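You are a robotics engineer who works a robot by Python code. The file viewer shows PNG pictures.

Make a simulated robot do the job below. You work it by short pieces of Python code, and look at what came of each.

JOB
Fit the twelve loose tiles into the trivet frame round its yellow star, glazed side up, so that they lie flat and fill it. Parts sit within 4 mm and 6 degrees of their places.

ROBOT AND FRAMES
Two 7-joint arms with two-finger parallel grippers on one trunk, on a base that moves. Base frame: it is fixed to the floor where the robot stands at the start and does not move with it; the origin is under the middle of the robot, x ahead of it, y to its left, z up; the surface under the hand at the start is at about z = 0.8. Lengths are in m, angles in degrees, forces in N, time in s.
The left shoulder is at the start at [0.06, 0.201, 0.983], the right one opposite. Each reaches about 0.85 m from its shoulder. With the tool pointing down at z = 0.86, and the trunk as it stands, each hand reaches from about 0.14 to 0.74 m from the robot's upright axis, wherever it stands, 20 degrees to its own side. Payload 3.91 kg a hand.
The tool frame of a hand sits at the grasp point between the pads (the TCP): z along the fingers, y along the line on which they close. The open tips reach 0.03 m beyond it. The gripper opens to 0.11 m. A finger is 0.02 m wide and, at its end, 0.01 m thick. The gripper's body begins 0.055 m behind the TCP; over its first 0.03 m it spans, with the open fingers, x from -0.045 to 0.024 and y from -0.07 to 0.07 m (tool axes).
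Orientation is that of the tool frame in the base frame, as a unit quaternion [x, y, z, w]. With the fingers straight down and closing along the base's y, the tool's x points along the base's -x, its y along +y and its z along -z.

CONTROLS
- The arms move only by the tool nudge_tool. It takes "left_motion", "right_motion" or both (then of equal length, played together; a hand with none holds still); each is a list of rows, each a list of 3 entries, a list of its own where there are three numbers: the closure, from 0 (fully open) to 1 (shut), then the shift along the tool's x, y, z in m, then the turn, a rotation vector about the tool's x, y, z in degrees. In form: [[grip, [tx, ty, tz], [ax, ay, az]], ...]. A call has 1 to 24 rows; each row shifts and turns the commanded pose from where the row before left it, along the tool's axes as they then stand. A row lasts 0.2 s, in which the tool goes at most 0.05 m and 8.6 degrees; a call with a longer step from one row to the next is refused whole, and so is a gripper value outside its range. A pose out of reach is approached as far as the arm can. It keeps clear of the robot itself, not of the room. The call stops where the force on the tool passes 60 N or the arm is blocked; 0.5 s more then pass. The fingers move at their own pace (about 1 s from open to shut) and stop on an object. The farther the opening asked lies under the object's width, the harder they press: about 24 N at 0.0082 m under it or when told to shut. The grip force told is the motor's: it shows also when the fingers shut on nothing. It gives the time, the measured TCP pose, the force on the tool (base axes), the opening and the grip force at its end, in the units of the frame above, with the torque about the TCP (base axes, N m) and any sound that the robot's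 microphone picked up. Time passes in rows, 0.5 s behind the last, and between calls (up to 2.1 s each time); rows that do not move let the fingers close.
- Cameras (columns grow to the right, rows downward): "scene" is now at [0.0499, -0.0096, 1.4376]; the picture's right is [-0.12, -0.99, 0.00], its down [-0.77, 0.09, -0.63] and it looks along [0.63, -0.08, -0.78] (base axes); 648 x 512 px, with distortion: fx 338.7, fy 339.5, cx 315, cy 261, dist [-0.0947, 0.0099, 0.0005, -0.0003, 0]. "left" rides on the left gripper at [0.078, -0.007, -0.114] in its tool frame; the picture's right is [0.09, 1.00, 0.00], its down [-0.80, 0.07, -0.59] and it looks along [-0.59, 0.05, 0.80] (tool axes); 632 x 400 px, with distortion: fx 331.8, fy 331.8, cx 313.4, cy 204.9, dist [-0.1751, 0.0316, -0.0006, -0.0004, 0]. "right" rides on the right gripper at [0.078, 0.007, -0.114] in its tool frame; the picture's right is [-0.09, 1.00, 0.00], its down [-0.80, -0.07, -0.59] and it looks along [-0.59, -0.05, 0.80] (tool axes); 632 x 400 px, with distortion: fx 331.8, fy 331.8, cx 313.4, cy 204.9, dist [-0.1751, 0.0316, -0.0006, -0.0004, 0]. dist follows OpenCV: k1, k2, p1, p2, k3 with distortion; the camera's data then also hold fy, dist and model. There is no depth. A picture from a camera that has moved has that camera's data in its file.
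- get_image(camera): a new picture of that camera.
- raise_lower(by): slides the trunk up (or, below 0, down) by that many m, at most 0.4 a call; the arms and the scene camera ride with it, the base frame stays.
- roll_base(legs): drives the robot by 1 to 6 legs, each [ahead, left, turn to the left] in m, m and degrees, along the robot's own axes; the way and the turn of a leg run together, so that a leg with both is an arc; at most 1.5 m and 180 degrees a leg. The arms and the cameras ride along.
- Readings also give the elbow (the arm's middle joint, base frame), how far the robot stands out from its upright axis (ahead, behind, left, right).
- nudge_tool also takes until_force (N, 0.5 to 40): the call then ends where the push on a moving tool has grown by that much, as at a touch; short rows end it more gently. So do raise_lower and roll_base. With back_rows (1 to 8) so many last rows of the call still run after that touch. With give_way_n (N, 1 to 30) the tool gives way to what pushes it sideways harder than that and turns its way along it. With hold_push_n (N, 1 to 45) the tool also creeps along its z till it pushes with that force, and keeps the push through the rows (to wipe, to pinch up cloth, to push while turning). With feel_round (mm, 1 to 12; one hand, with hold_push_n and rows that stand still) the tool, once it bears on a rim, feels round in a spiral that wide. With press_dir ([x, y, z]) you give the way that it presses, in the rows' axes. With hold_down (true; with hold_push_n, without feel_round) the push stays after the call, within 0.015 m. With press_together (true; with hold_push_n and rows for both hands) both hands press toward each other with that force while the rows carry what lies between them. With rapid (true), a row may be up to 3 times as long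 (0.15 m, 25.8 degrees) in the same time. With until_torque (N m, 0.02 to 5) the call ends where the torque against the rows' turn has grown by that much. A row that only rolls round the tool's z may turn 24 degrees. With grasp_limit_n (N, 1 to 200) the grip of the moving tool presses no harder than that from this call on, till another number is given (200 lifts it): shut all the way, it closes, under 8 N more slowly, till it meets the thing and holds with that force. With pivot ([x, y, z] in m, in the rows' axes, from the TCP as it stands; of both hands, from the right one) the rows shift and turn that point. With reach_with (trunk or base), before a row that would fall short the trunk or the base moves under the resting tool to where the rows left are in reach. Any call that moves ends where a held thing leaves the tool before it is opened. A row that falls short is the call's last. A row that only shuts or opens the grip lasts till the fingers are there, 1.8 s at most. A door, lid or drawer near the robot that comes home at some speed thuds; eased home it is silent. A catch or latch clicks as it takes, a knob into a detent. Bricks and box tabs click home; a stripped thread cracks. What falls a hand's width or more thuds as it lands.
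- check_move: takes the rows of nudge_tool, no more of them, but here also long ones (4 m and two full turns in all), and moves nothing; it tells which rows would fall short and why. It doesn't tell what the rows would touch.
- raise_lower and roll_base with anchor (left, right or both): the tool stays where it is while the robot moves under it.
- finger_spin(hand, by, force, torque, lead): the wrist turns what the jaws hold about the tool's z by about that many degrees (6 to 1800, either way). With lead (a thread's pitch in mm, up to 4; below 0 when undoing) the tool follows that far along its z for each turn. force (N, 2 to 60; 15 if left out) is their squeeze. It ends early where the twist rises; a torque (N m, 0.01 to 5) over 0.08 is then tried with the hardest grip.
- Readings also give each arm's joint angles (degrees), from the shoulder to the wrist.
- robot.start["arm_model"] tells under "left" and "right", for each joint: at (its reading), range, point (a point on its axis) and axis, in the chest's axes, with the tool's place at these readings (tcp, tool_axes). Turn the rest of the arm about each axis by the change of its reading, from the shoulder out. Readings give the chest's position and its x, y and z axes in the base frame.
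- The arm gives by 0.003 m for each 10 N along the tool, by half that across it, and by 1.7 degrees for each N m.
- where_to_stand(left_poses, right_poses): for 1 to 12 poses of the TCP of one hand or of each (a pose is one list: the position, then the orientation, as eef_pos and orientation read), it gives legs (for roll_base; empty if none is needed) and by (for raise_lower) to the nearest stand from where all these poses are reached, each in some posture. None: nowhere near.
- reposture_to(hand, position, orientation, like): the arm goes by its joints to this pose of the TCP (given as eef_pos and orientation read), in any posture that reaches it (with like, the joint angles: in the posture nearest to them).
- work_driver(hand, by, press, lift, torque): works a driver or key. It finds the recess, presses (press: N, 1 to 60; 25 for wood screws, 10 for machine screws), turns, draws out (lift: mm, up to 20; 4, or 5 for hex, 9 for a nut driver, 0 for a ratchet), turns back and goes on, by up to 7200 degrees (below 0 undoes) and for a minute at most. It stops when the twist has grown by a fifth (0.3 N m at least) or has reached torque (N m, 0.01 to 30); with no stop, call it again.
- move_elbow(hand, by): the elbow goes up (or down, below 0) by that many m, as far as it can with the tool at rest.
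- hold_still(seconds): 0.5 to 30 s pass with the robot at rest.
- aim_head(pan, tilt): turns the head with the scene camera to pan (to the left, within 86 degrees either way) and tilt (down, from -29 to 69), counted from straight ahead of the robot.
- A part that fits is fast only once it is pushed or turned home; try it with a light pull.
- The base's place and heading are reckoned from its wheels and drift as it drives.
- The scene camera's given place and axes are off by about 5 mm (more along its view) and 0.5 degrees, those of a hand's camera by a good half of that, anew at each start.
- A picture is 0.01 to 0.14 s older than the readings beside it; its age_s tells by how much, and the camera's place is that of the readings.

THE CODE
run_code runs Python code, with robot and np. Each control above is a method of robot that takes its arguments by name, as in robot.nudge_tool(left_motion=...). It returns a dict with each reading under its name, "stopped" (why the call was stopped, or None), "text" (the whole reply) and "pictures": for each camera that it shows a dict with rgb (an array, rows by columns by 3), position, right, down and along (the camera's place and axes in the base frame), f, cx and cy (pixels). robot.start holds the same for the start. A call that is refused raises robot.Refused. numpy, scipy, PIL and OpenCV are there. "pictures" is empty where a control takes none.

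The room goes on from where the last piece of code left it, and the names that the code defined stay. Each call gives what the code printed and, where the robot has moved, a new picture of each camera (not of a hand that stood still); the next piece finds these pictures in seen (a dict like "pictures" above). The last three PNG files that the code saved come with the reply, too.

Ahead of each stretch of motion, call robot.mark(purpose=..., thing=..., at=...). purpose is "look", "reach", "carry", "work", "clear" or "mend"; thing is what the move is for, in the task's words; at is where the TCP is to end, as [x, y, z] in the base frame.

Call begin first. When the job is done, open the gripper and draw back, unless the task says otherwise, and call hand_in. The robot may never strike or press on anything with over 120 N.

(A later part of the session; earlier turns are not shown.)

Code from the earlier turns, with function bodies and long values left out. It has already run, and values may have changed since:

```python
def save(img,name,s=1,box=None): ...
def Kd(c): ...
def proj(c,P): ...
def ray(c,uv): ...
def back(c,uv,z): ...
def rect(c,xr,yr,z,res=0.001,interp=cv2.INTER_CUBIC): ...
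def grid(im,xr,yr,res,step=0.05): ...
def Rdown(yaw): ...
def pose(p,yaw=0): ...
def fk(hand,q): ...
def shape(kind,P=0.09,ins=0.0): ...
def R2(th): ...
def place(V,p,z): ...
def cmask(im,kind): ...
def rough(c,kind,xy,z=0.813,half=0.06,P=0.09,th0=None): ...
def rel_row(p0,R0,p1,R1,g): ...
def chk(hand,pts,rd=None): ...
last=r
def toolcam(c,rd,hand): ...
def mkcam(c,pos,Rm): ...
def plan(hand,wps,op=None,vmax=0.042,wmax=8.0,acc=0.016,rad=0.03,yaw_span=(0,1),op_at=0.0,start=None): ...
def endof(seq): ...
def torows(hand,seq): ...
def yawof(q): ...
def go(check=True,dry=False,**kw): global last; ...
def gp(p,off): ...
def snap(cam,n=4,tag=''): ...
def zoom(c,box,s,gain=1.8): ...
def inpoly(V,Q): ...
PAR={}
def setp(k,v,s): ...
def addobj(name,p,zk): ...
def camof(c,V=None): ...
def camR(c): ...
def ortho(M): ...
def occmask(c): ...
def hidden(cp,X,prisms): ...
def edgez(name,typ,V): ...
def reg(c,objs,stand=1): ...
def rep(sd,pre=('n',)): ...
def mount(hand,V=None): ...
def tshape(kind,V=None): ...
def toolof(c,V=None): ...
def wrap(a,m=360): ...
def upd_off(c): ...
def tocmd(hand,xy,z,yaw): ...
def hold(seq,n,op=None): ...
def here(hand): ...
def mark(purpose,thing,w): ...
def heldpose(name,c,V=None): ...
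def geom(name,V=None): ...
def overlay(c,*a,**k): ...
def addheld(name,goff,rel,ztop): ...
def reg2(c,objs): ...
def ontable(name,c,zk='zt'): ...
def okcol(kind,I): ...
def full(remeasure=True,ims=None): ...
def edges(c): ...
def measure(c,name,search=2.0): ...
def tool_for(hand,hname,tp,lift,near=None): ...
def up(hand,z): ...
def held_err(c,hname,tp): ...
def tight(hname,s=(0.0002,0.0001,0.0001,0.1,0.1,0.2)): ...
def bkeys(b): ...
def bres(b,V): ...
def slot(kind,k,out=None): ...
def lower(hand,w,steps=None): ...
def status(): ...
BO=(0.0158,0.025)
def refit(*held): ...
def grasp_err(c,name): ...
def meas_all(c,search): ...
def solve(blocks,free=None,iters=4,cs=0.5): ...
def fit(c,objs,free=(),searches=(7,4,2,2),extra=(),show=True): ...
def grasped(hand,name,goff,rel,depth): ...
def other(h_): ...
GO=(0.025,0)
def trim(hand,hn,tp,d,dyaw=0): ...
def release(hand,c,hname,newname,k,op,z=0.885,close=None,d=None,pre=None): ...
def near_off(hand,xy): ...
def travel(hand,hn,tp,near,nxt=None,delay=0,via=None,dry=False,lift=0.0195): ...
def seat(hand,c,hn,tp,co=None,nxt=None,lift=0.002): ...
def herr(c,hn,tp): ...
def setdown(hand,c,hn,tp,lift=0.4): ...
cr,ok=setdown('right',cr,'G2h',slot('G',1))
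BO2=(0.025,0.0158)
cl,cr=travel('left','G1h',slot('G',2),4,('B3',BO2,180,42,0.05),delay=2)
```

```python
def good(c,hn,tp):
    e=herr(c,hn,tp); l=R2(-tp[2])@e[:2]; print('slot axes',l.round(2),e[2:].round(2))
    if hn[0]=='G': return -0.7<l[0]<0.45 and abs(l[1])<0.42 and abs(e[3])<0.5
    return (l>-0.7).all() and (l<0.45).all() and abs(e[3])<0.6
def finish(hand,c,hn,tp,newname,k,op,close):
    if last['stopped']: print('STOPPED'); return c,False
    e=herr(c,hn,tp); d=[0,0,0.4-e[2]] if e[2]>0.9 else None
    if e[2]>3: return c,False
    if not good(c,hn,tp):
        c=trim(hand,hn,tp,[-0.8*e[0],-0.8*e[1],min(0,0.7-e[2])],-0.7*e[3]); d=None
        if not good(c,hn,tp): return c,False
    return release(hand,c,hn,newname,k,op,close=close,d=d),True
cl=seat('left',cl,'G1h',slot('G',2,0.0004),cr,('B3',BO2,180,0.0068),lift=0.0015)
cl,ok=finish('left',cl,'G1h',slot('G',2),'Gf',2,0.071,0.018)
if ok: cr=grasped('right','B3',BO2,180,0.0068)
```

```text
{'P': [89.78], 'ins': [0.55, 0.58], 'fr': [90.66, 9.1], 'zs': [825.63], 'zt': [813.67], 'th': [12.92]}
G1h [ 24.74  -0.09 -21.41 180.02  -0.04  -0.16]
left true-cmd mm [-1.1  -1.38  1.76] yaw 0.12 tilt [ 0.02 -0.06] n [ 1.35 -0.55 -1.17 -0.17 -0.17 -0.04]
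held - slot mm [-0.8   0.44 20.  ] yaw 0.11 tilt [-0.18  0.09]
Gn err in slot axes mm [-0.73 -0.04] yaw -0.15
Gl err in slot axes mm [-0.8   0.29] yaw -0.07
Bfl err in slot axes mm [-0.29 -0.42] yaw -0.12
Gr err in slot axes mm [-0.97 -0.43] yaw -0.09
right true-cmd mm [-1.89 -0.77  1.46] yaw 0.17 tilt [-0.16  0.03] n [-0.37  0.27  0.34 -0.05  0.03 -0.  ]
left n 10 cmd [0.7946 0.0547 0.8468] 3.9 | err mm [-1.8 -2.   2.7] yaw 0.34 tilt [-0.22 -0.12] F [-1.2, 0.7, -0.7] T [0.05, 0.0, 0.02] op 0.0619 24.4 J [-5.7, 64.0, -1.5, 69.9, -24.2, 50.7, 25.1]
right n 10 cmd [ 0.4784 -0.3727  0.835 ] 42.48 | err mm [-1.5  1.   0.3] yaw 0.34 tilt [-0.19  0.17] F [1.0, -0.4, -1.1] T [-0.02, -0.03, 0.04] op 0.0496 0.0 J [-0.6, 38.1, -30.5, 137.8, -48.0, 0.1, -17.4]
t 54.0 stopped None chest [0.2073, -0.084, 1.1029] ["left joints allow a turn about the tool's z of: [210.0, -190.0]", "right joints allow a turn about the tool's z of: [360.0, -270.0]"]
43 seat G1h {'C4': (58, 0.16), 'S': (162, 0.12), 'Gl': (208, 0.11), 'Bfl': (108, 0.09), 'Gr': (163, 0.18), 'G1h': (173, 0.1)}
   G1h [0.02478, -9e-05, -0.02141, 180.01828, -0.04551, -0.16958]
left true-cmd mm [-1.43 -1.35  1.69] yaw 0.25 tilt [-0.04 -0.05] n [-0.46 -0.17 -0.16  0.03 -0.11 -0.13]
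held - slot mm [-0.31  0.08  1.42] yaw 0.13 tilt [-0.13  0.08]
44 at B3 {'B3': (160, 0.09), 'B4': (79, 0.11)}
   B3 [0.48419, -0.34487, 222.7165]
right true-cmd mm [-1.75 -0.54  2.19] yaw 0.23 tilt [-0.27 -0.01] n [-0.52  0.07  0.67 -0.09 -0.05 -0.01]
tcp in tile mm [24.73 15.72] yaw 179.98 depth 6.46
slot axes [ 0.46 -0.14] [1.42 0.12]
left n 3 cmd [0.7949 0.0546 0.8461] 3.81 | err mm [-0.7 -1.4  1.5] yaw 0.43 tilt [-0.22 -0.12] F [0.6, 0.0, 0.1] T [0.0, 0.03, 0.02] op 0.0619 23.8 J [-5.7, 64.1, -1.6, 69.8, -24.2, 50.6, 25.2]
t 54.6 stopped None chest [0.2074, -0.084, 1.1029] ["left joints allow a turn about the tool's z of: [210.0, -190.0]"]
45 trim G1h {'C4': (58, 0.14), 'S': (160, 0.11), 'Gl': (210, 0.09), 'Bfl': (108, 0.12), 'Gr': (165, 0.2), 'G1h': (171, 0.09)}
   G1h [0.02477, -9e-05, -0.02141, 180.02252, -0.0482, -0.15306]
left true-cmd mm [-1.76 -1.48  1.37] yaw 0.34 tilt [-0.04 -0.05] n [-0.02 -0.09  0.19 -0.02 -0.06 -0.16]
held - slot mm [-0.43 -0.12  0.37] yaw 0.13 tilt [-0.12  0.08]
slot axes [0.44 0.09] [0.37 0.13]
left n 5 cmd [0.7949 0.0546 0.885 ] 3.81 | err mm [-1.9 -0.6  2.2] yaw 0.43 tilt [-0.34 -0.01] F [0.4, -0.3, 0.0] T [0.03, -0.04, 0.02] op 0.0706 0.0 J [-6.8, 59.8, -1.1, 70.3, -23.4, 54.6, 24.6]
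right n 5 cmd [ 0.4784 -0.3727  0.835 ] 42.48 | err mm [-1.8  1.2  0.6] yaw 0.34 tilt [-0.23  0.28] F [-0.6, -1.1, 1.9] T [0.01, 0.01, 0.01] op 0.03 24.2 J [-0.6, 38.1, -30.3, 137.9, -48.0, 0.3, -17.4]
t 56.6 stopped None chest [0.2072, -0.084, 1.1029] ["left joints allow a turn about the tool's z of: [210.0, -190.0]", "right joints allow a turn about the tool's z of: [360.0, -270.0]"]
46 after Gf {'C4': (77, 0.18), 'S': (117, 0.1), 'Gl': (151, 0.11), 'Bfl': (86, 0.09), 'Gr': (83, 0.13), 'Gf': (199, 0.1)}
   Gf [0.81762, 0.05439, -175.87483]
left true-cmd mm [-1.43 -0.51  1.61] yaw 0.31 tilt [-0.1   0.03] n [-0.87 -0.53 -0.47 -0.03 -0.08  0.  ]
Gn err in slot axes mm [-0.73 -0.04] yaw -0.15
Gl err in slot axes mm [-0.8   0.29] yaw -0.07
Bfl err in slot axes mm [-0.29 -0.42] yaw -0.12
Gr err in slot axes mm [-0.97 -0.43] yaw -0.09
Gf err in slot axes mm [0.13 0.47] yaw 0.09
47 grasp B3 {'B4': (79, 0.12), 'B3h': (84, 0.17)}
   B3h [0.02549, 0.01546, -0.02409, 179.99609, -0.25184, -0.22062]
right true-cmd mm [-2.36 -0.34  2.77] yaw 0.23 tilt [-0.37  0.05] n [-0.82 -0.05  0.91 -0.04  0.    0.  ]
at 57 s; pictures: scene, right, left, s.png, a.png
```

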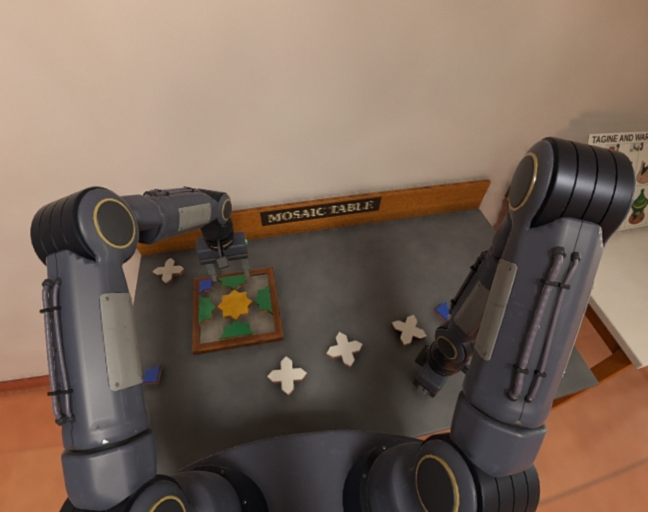

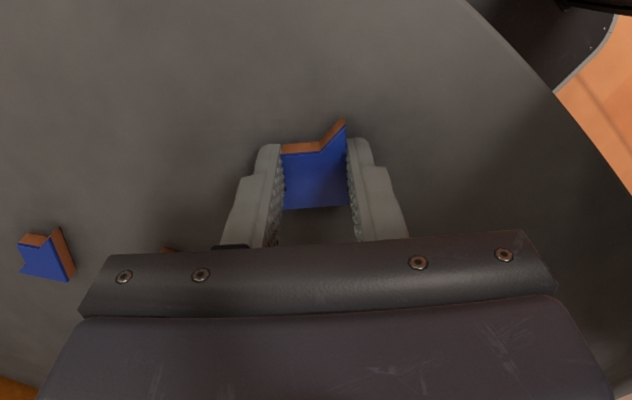

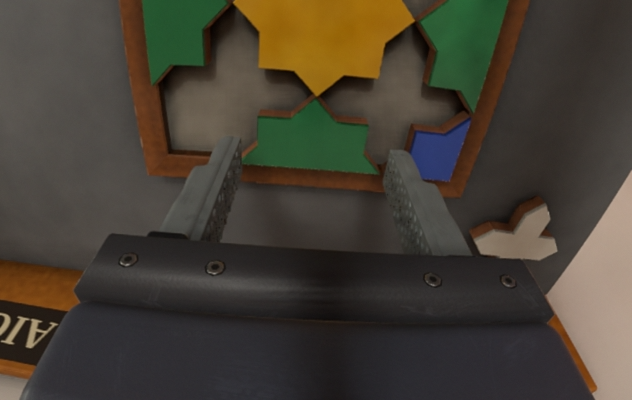

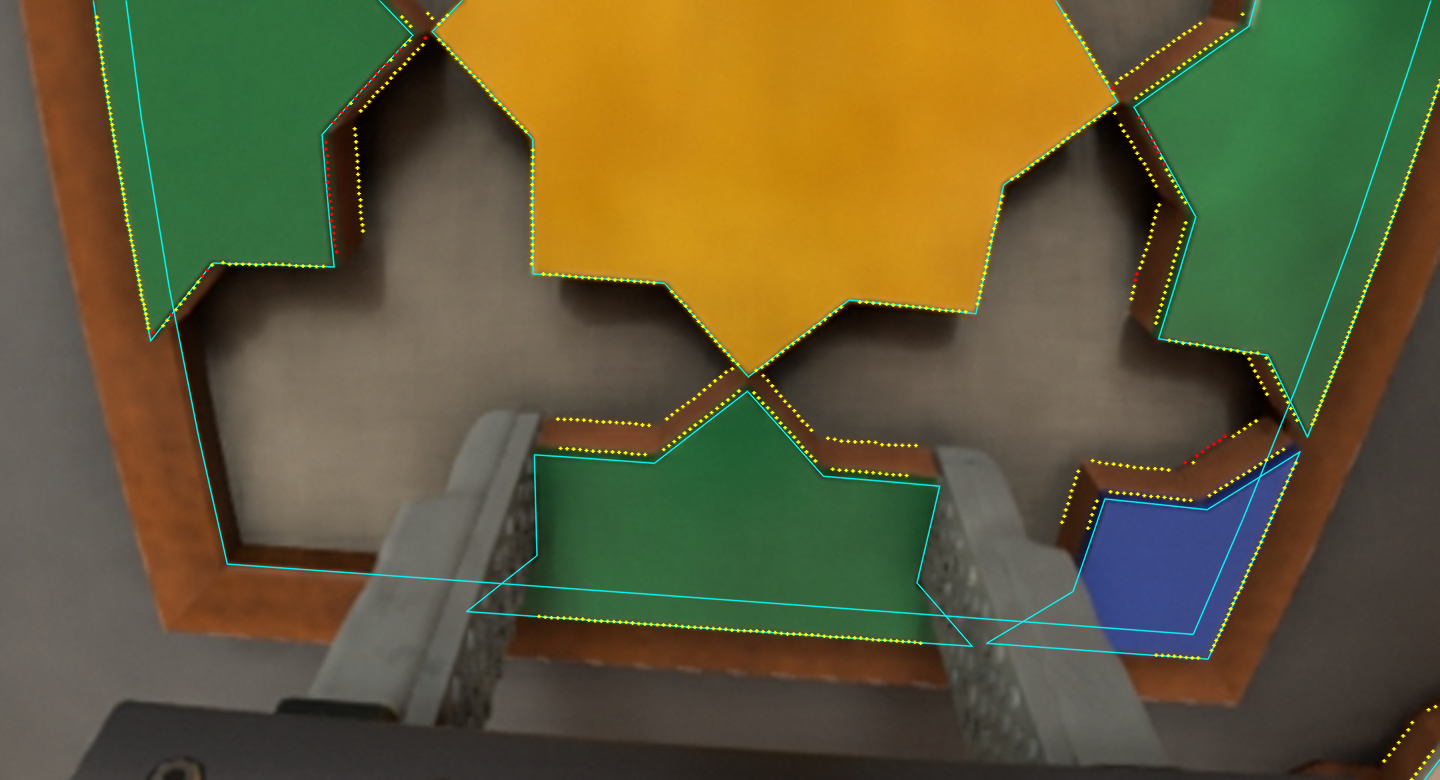

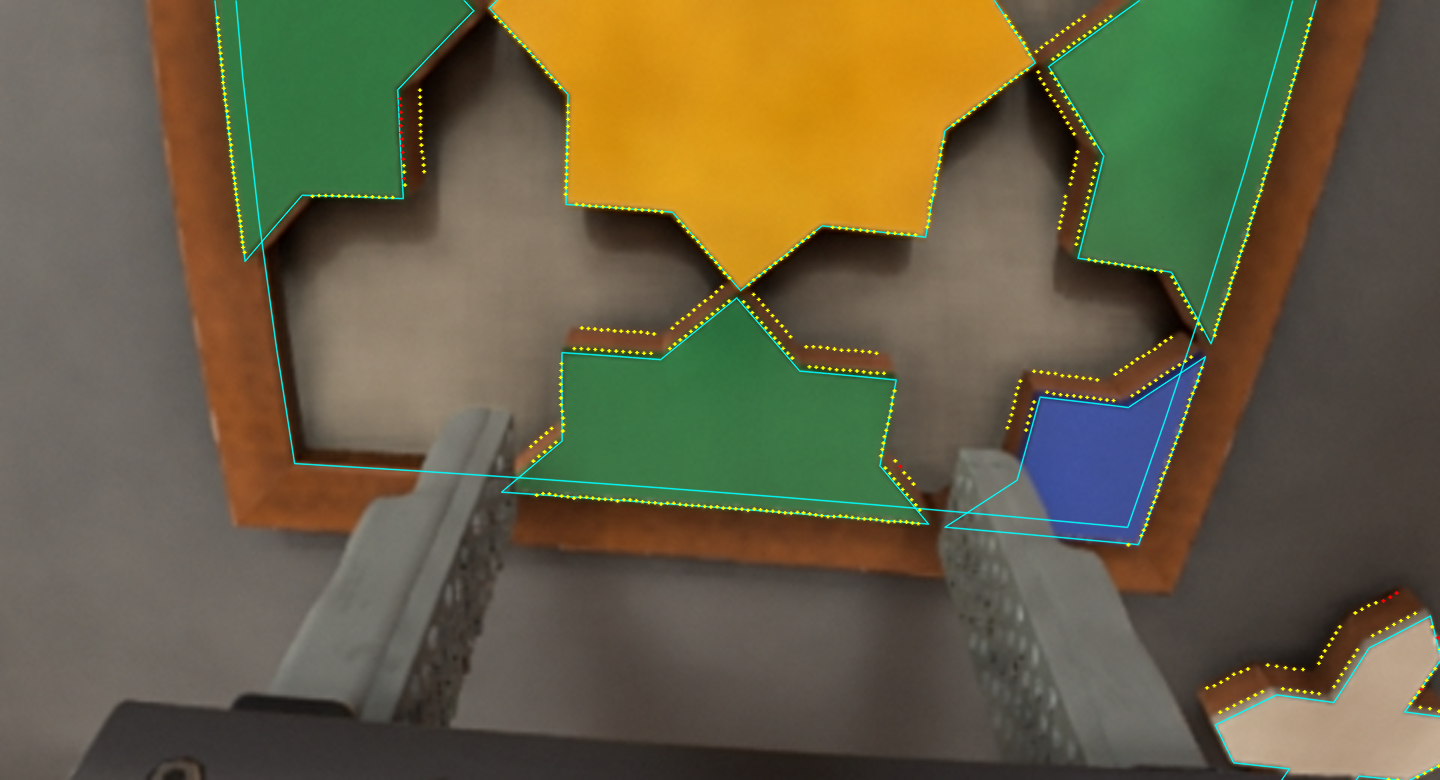

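```python
OUT=0.0007
cr,cl=travel('right','B3h',slot('B',1),-86,('B2',BO2,0,-5,0.05),delay=1)
```

```text
left n 22 cmd [0.5765 0.237  0.8653] -4.97 | err mm [-3.1  0.3  2.5] yaw 0.04 tilt [-0.11  0.  ] F [-0.9, -0.2, -0.3] T [0.0, 0.0, -0.02] op 0.0497 0.1 J [14.8, 32.4, -7.8, 119.2, -35.8, 25.6, 5.8]
right n 22 cmd [ 0.8083 -0.0134  0.8685] -86.03 | err mm [-0.8  1.5 -1. ] yaw -0.24 tilt [0.07 0.25] F [-0.1, -0.3, 0.2] T [0.01, -0.01, -0.02] op 0.03 24.5 J [-35.1, 83.1, -30.8, 44.1, 14.6, 64.9, 107.2]
t 61.7 stopped None chest [0.2079, -0.0825, 1.1024] ["left joints allow a turn about the tool's z of: [200.0, -250.0]", "right joints allow a turn about the tool's z of: [70.0, -300.0]"]
48 hover slot B3h {'C1': (34, 0.17), 'S': (74, 0.19), 'Gn': (100, 0.14), 'Gr': (162, 0.17), 'Gf': (122, 0.28), 'B3h': (84, 0.12)}
   B3h [0.02549, 0.01558, -0.02406, 179.91365, -0.26003, -0.28094]
right true-cmd mm [-0.79  1.43  1.3 ] yaw -0.13 tilt [-0.16  0.48] n [ 1.88 -0.55  0.35  0.23  0.07 -0.02]
held - slot mm [-0.13 -0.78 19.89] yaw -0.29 tilt [ 0.4  -0.18]
49 hover B2 {'B2': (150, 0.14), 'Gn': (57, 0.18), 'Gr': (43, 0.12)}
   B2 [0.54901, 0.22339, 355.1777]
left true-cmd mm [-2.53 -0.02  1.86] yaw 0.03 tilt [-0.06  0.09] n [ 0.41  0.48  0.05 -0.    0.1   0.11]
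at 62 s; pictures: scene, right, left, c.png, n.png
```

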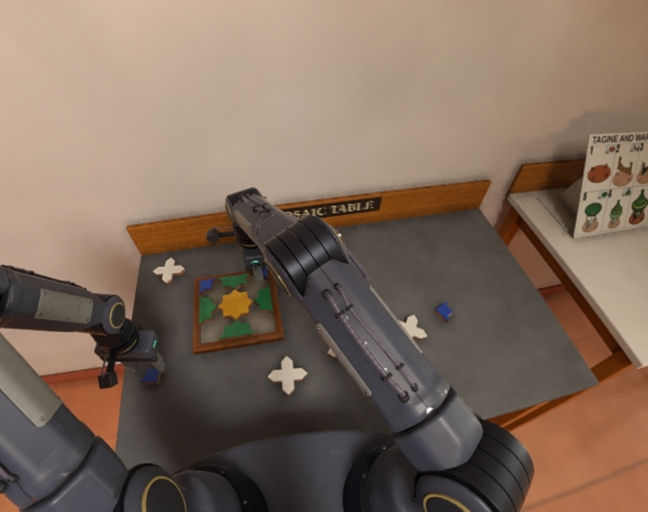

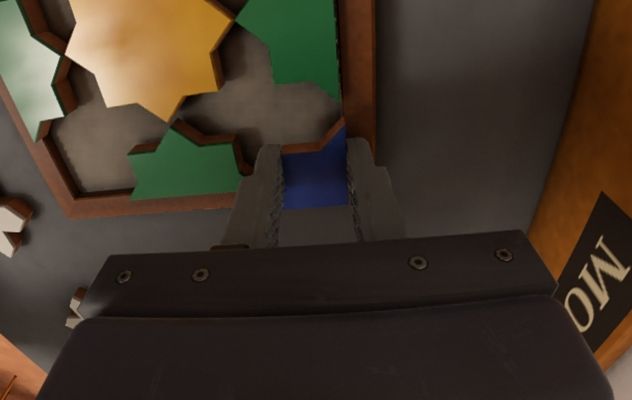

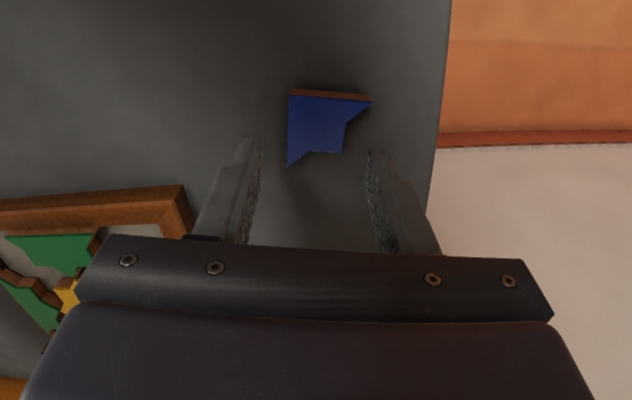

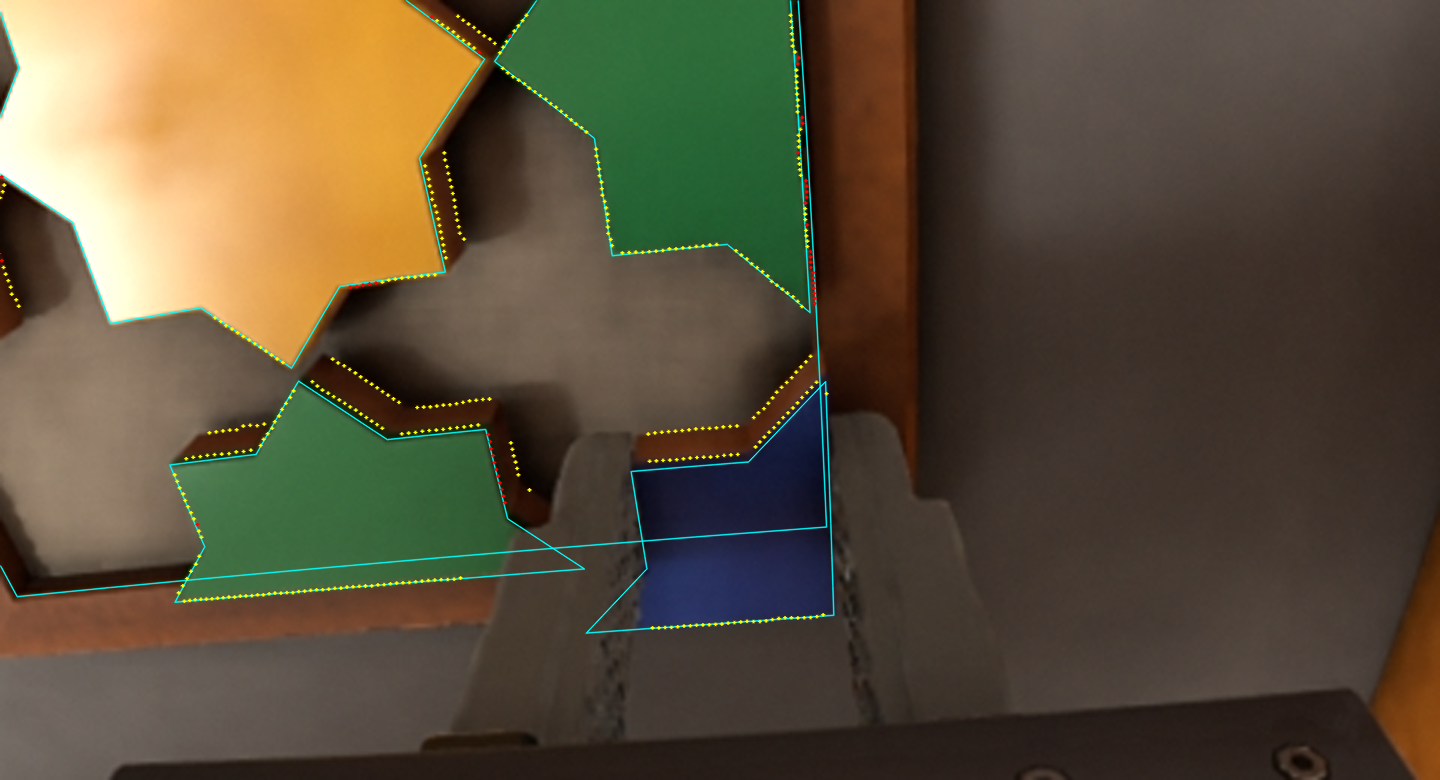

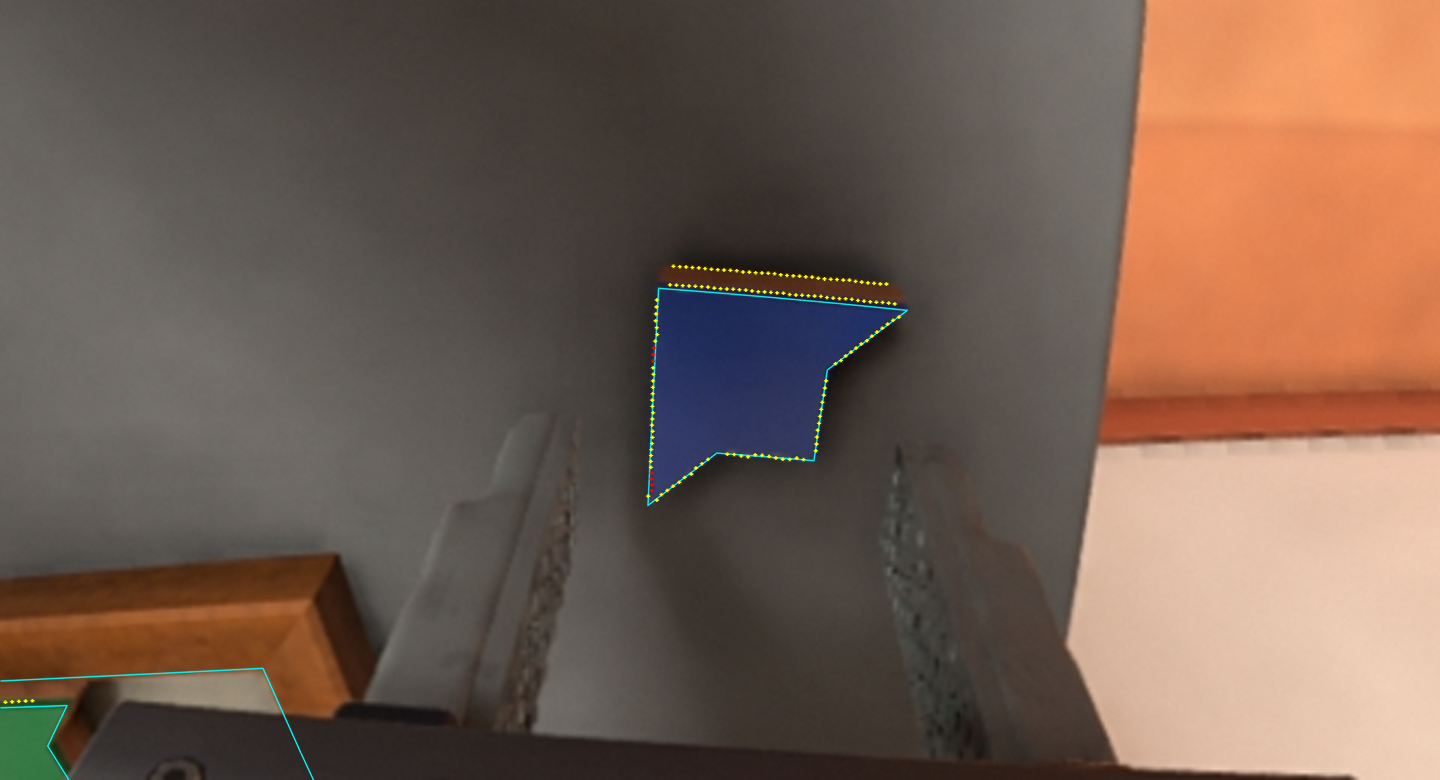

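```python
cr=seat('right',cr,'B3h',slot('B',1,0.0006),cl,('B2',BO2,0,0.0068),lift=0.0018)
cr,ok=finish('right',cr,'B3h',slot('B',1),'Bfr',1,0.039,0.018)
if ok: cl=grasped('left','B2',BO2,0,0.0068)
```

```text
{'P': [89.8], 'ins': [0.55, 0.6], 'fr': [90.65, 9.06], 'zs': [825.6], 'zt': [813.68], 'th': [12.83]}
B3h [ 25.28  15.75 -23.8  180.09  -0.28  -0.28]
right true-cmd mm [-0.72  1.58  1.39] yaw -0.09 tilt [-0.13  0.45] n [ 1.84 -0.33  0.39  0.2   0.03  0.01]
held - slot mm [ 0.23 -0.5  20.29] yaw -0.08 tilt [ 0.39 -0.15]
Gn err in slot axes mm [-0.73 -0.03] yaw -0.16
Gl err in slot axes mm [-0.78  0.3 ] yaw -0.08
Bfl err in slot axes mm [-0.25 -0.42] yaw -0.09
Gr err in slot axes mm [-0.98 -0.4 ] yaw -0.15
Gf err in slot axes mm [0.11 0.32] yaw 0.16
left true-cmd mm [-2.52 -0.05  1.82] yaw 0.03 tilt [-0.05  0.09] n [ 0.4   0.44 -0.    0.    0.09  0.11]
left n 10 cmd [0.5778 0.237  0.8347] -4.82 | err mm [-2.   0.4  1.9] yaw -0.11 tilt [-0.11  0.  ] F [0.3, -0.2, -1.3] T [-0.01, -0.02, -0.01] op 0.0497 0.1 J [14.5, 38.0, -10.1, 117.9, -37.5, 20.7, 7.5]
right n 10 cmd [ 0.8079 -0.0127  0.8498] -85.96 | err mm [-2.7  1.4  1.5] yaw -0.32 tilt [0.07 0.25] F [-0.4, -1.0, 0.6] T [0.0, -0.04, -0.01] op 0.03 24.0 J [-34.5, 85.0, -30.6, 43.6, 14.7, 63.3, 107.3]
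t 64.5 stopped None chest [0.2079, -0.0825, 1.1024] ["left joints allow a turn about the tool's z of: [210.0, -260.0]", "right joints allow a turn about the tool's z of: [70.0, -300.0]"]
50 seat B3h {'C1': (17, 0.32), 'S': (117, 0.29), 'Gn': (111, 0.25), 'Gr': (171, 0.12), 'Gf': (144, 0.26), 'B3h': (83, 0.09)}
   B3h [0.02535, 0.01578, -0.02378, 180.06126, -0.27575, -0.31499]
right true-cmd mm [-0.77  1.38  1.28] yaw -0.17 tilt [-0.05  0.39] n [ 2.21 -0.65 -0.31  0.12 -0.02  0.01]
held - slot mm [-0.08 -0.13  1.53] yaw -0.1 tilt [ 0.31 -0.06]
51 at B2 {'B2': (179, 0.12), 'Gn': (46, 0.09), 'Gr': (33, 0.12)}
   B2 [0.54903, 0.22331, 355.28252]
left true-cmd mm [-1.54  0.42  1.56] yaw -0.17 tilt [-0.03  0.  ] n [ 1.32 -0.56 -0.53 -0.06  0.06 -0.01]
tcp in tile mm [25.93 16.35] yaw -0.27 depth 7.46
slot axes [-0.03  0.23] [ 1.53 -0.11]
left n 7 cmd [0.5778 0.237  0.8347] -4.82 | err mm [-2.7 -0.7  3.4] yaw -0.11 tilt [-0.23  0.01] F [-0.3, -0.4, 0.3] T [-0.02, 0.03, 0.03] op 0.03 24.1 J [14.4, 38.0, -10.0, 118.0, -37.4, 20.8, 7.6]
right n 7 cmd [ 0.8079 -0.0127  0.885 ] -85.96 | err mm [-1.8  1.3  1.1] yaw -0.32 tilt [-0.01  0.16] F [0.3, 0.1, -0.7] T [0.03, 0.04, -0.01] op 0.039 0.2 J [-35.8, 81.5, -30.9, 44.3, 14.2, 66.4, 107.5]
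t 66.7 stopped None chest [0.2079, -0.0825, 1.1023] ["left joints allow a turn about the tool's z of: [210.0, -250.0]", "right joints allow a turn about the tool's z of: [70.0, -300.0]"]
52 after Bfr {'C1': (43, 0.38), 'S': (69, 0.18), 'Gn': (85, 0.23), 'Gr': (137, 0.15), 'Gf': (107, 0.25), 'Bfr': (124, 0.19)}
   Bfr [0.82389, -0.03504, 94.3439]
right true-cmd mm [-0.54  1.55  1.95] yaw -0.14 tilt [-0.05  0.37] n [ 0.8  -0.04  0.72  0.2  -0.08 -0.  ]
Gn err in slot axes mm [-0.73 -0.03] yaw -0.16
Gl err in slot axes mm [-0.78  0.3 ] yaw -0.08
Bfl err in slot axes mm [-0.25 -0.42] yaw -0.09
Gr err in slot axes mm [-0.98 -0.4 ] yaw -0.15
Gf err in slot axes mm [0.11 0.32] yaw 0.16
Bfr err in slot axes mm [-0.34  0.22] yaw 0.3
53 grasp B2 {'Gn': (46, 0.08), 'Gr': (35, 0.08), 'B2h': (123, 0.13)}
   B2h [-0.02582, -0.01566, -0.02293, -0.49519, -0.0112, -0.05685]
left true-cmd mm [-2.69 -1.    1.95] yaw 0.06 tilt [-0.03  0.03] n [-0.74  0.06 -1.05 -0.09  0.    0.21]
at 67 s; pictures: scene, right, left, s.png, a.png
```

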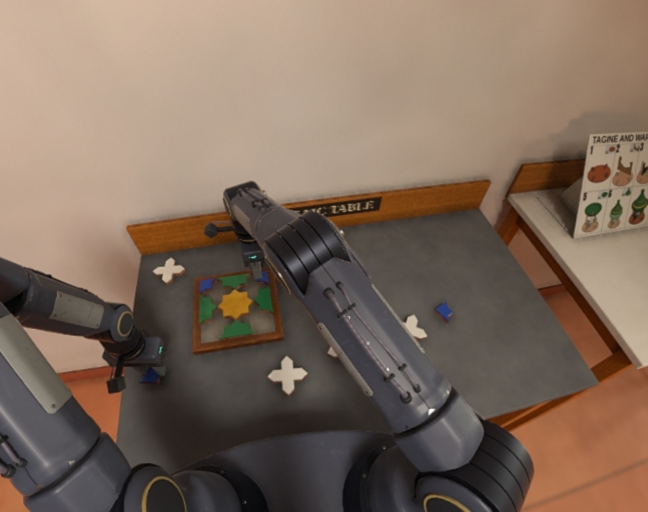

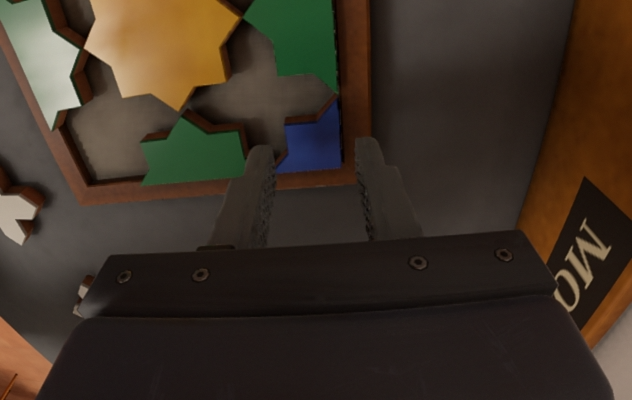

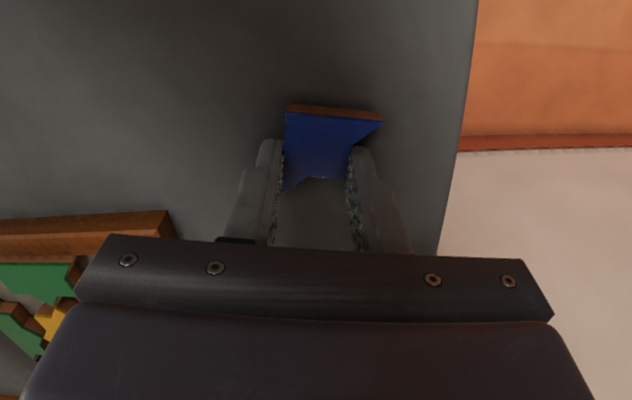

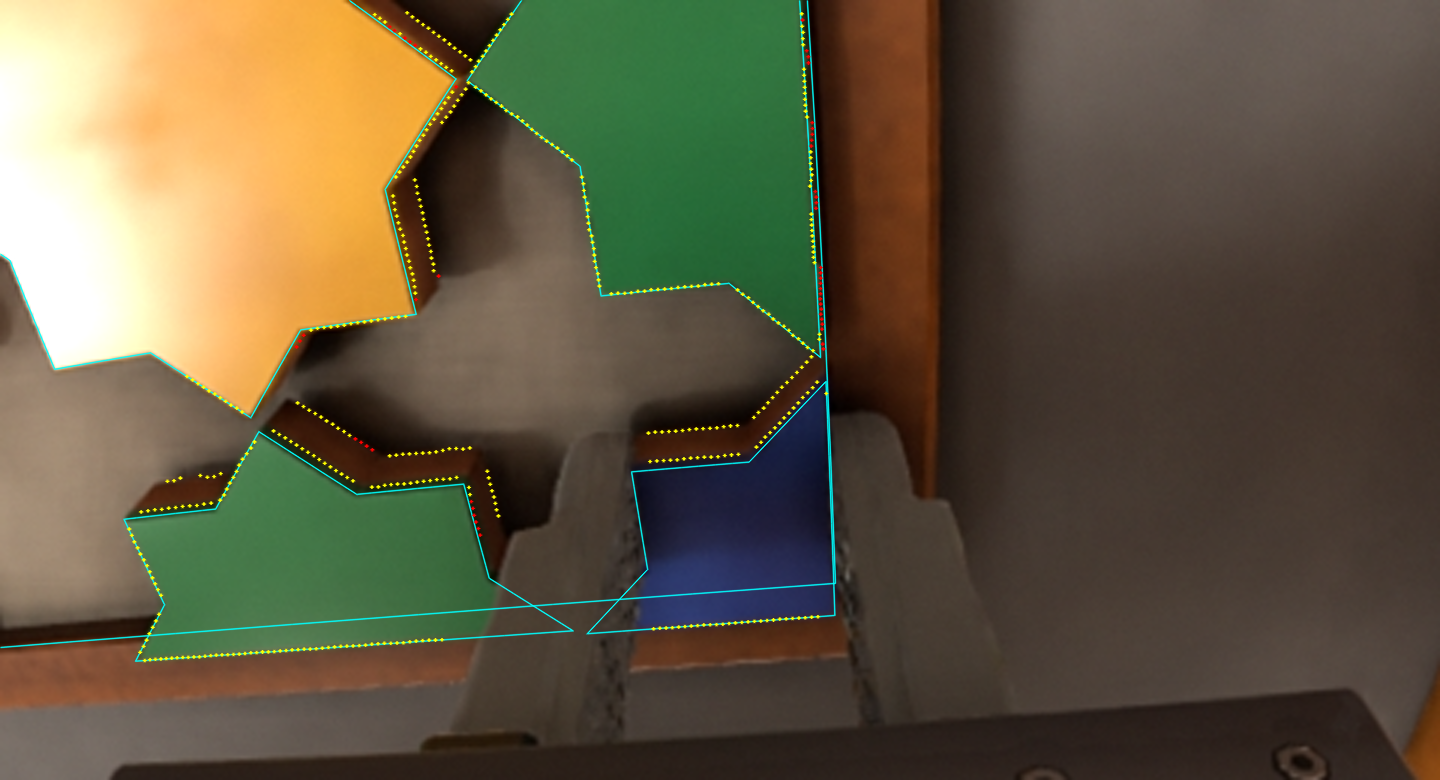

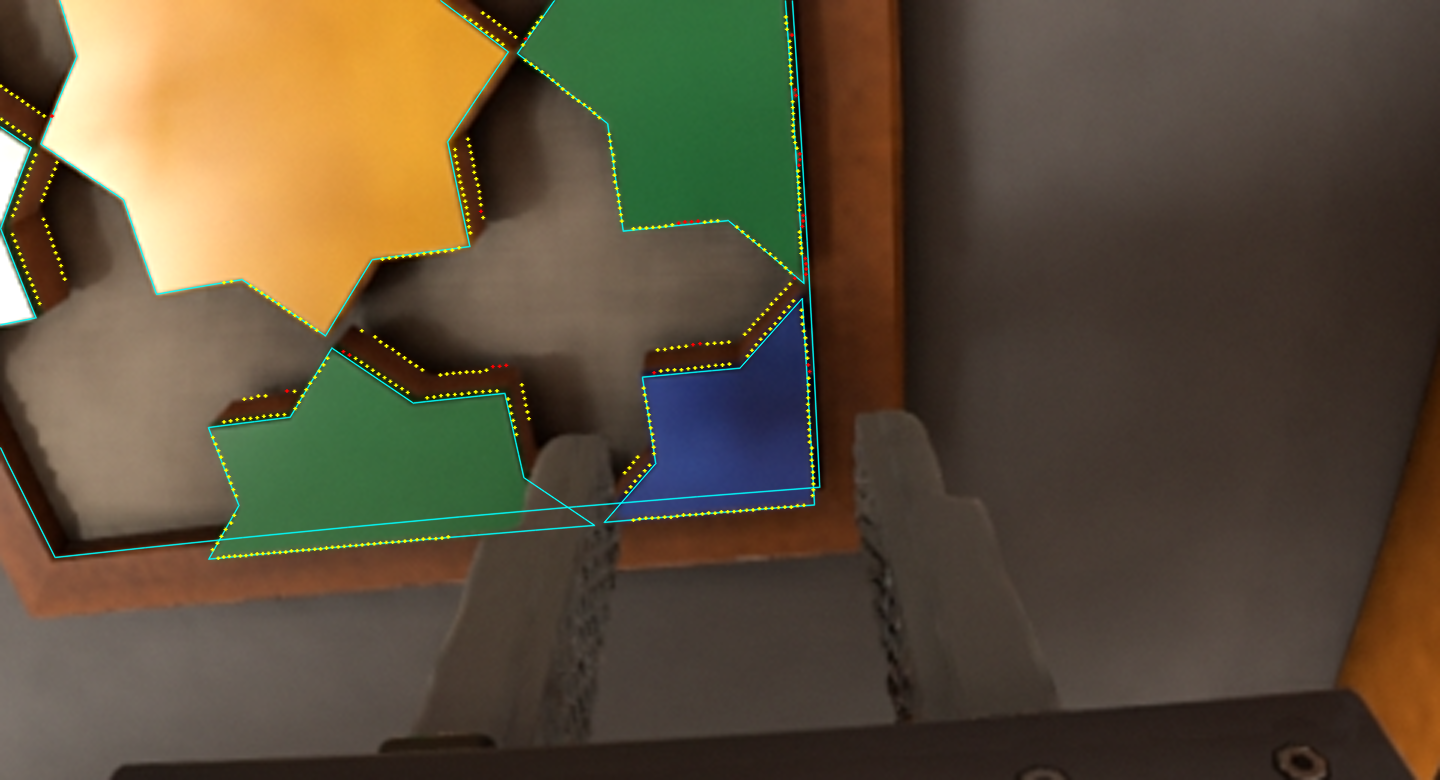

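```python
OUT=0.0008
cl,cr=travel('left','B2h',slot('B',3),-86,('B4',BO,-90,-62,0.05),delay=1)
```

```text
left n 16 cmd [0.6508 0.1086 0.8665] -85.47 | err mm [-2.7  0.7  1.8] yaw 0.09 tilt [ 0.25 -0.07] F [0.3, 0.0, 0.2] T [-0.02, -0.03, 0.0] op 0.03 24.1 J [10.8, 44.5, 13.9, 108.1, -50.8, 39.7, -43.3]
right n 16 cmd [ 0.657  -0.4846  0.8657] -61.92 | err mm [-1.9  1.1  0.9] yaw -0.35 tilt [-0.29  0.18] F [-0.7, -0.5, 0.3] T [0.01, 0.0, 0.02] op 0.0499 0.1 J [8.0, 42.4, -27.5, 95.7, 0.9, 35.9, 34.3]
t 70.9 stopped None chest [0.2071, -0.0839, 1.1024] ["left joints allow a turn about the tool's z of: [140.0, -310.0]", "right joints allow a turn about the tool's z of: [180.0, -250.0]"]
54 hover slot B2h {'S': (43, 0.23), 'F': (42, 0.31), 'Gn': (49, 0.41), 'Gl': (166, 0.12), 'Bfl': (90, 0.14), 'Gf': (69, 0.2), 'B2h': (130, 0.14)}
   B2h [-0.02583, -0.01571, -0.02292, -0.49624, 0.00395, 0.11285]
left true-cmd mm [-0.54  1.12  1.81] yaw 0.09 tilt [ 0.3  -0.23] n [ 0.1   1.14 -0.37 -0.06  0.06 -0.01]
held - slot mm [ 1.2   1.55 19.6 ] yaw 0.08 tilt [-0.3   0.12]
55 hover B4 {'B4': (150, 0.08)}
   B4 [0.65768, -0.45611, 208.11146]
right true-cmd mm [-1.22  1.32  2.34] yaw -0.11 tilt [-0.32  0.19] n [ 1.92 -0.11  0.72 -0.03 -0.03  0.28]
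at 71 s; pictures: scene, right, left, c.png, n.png
```

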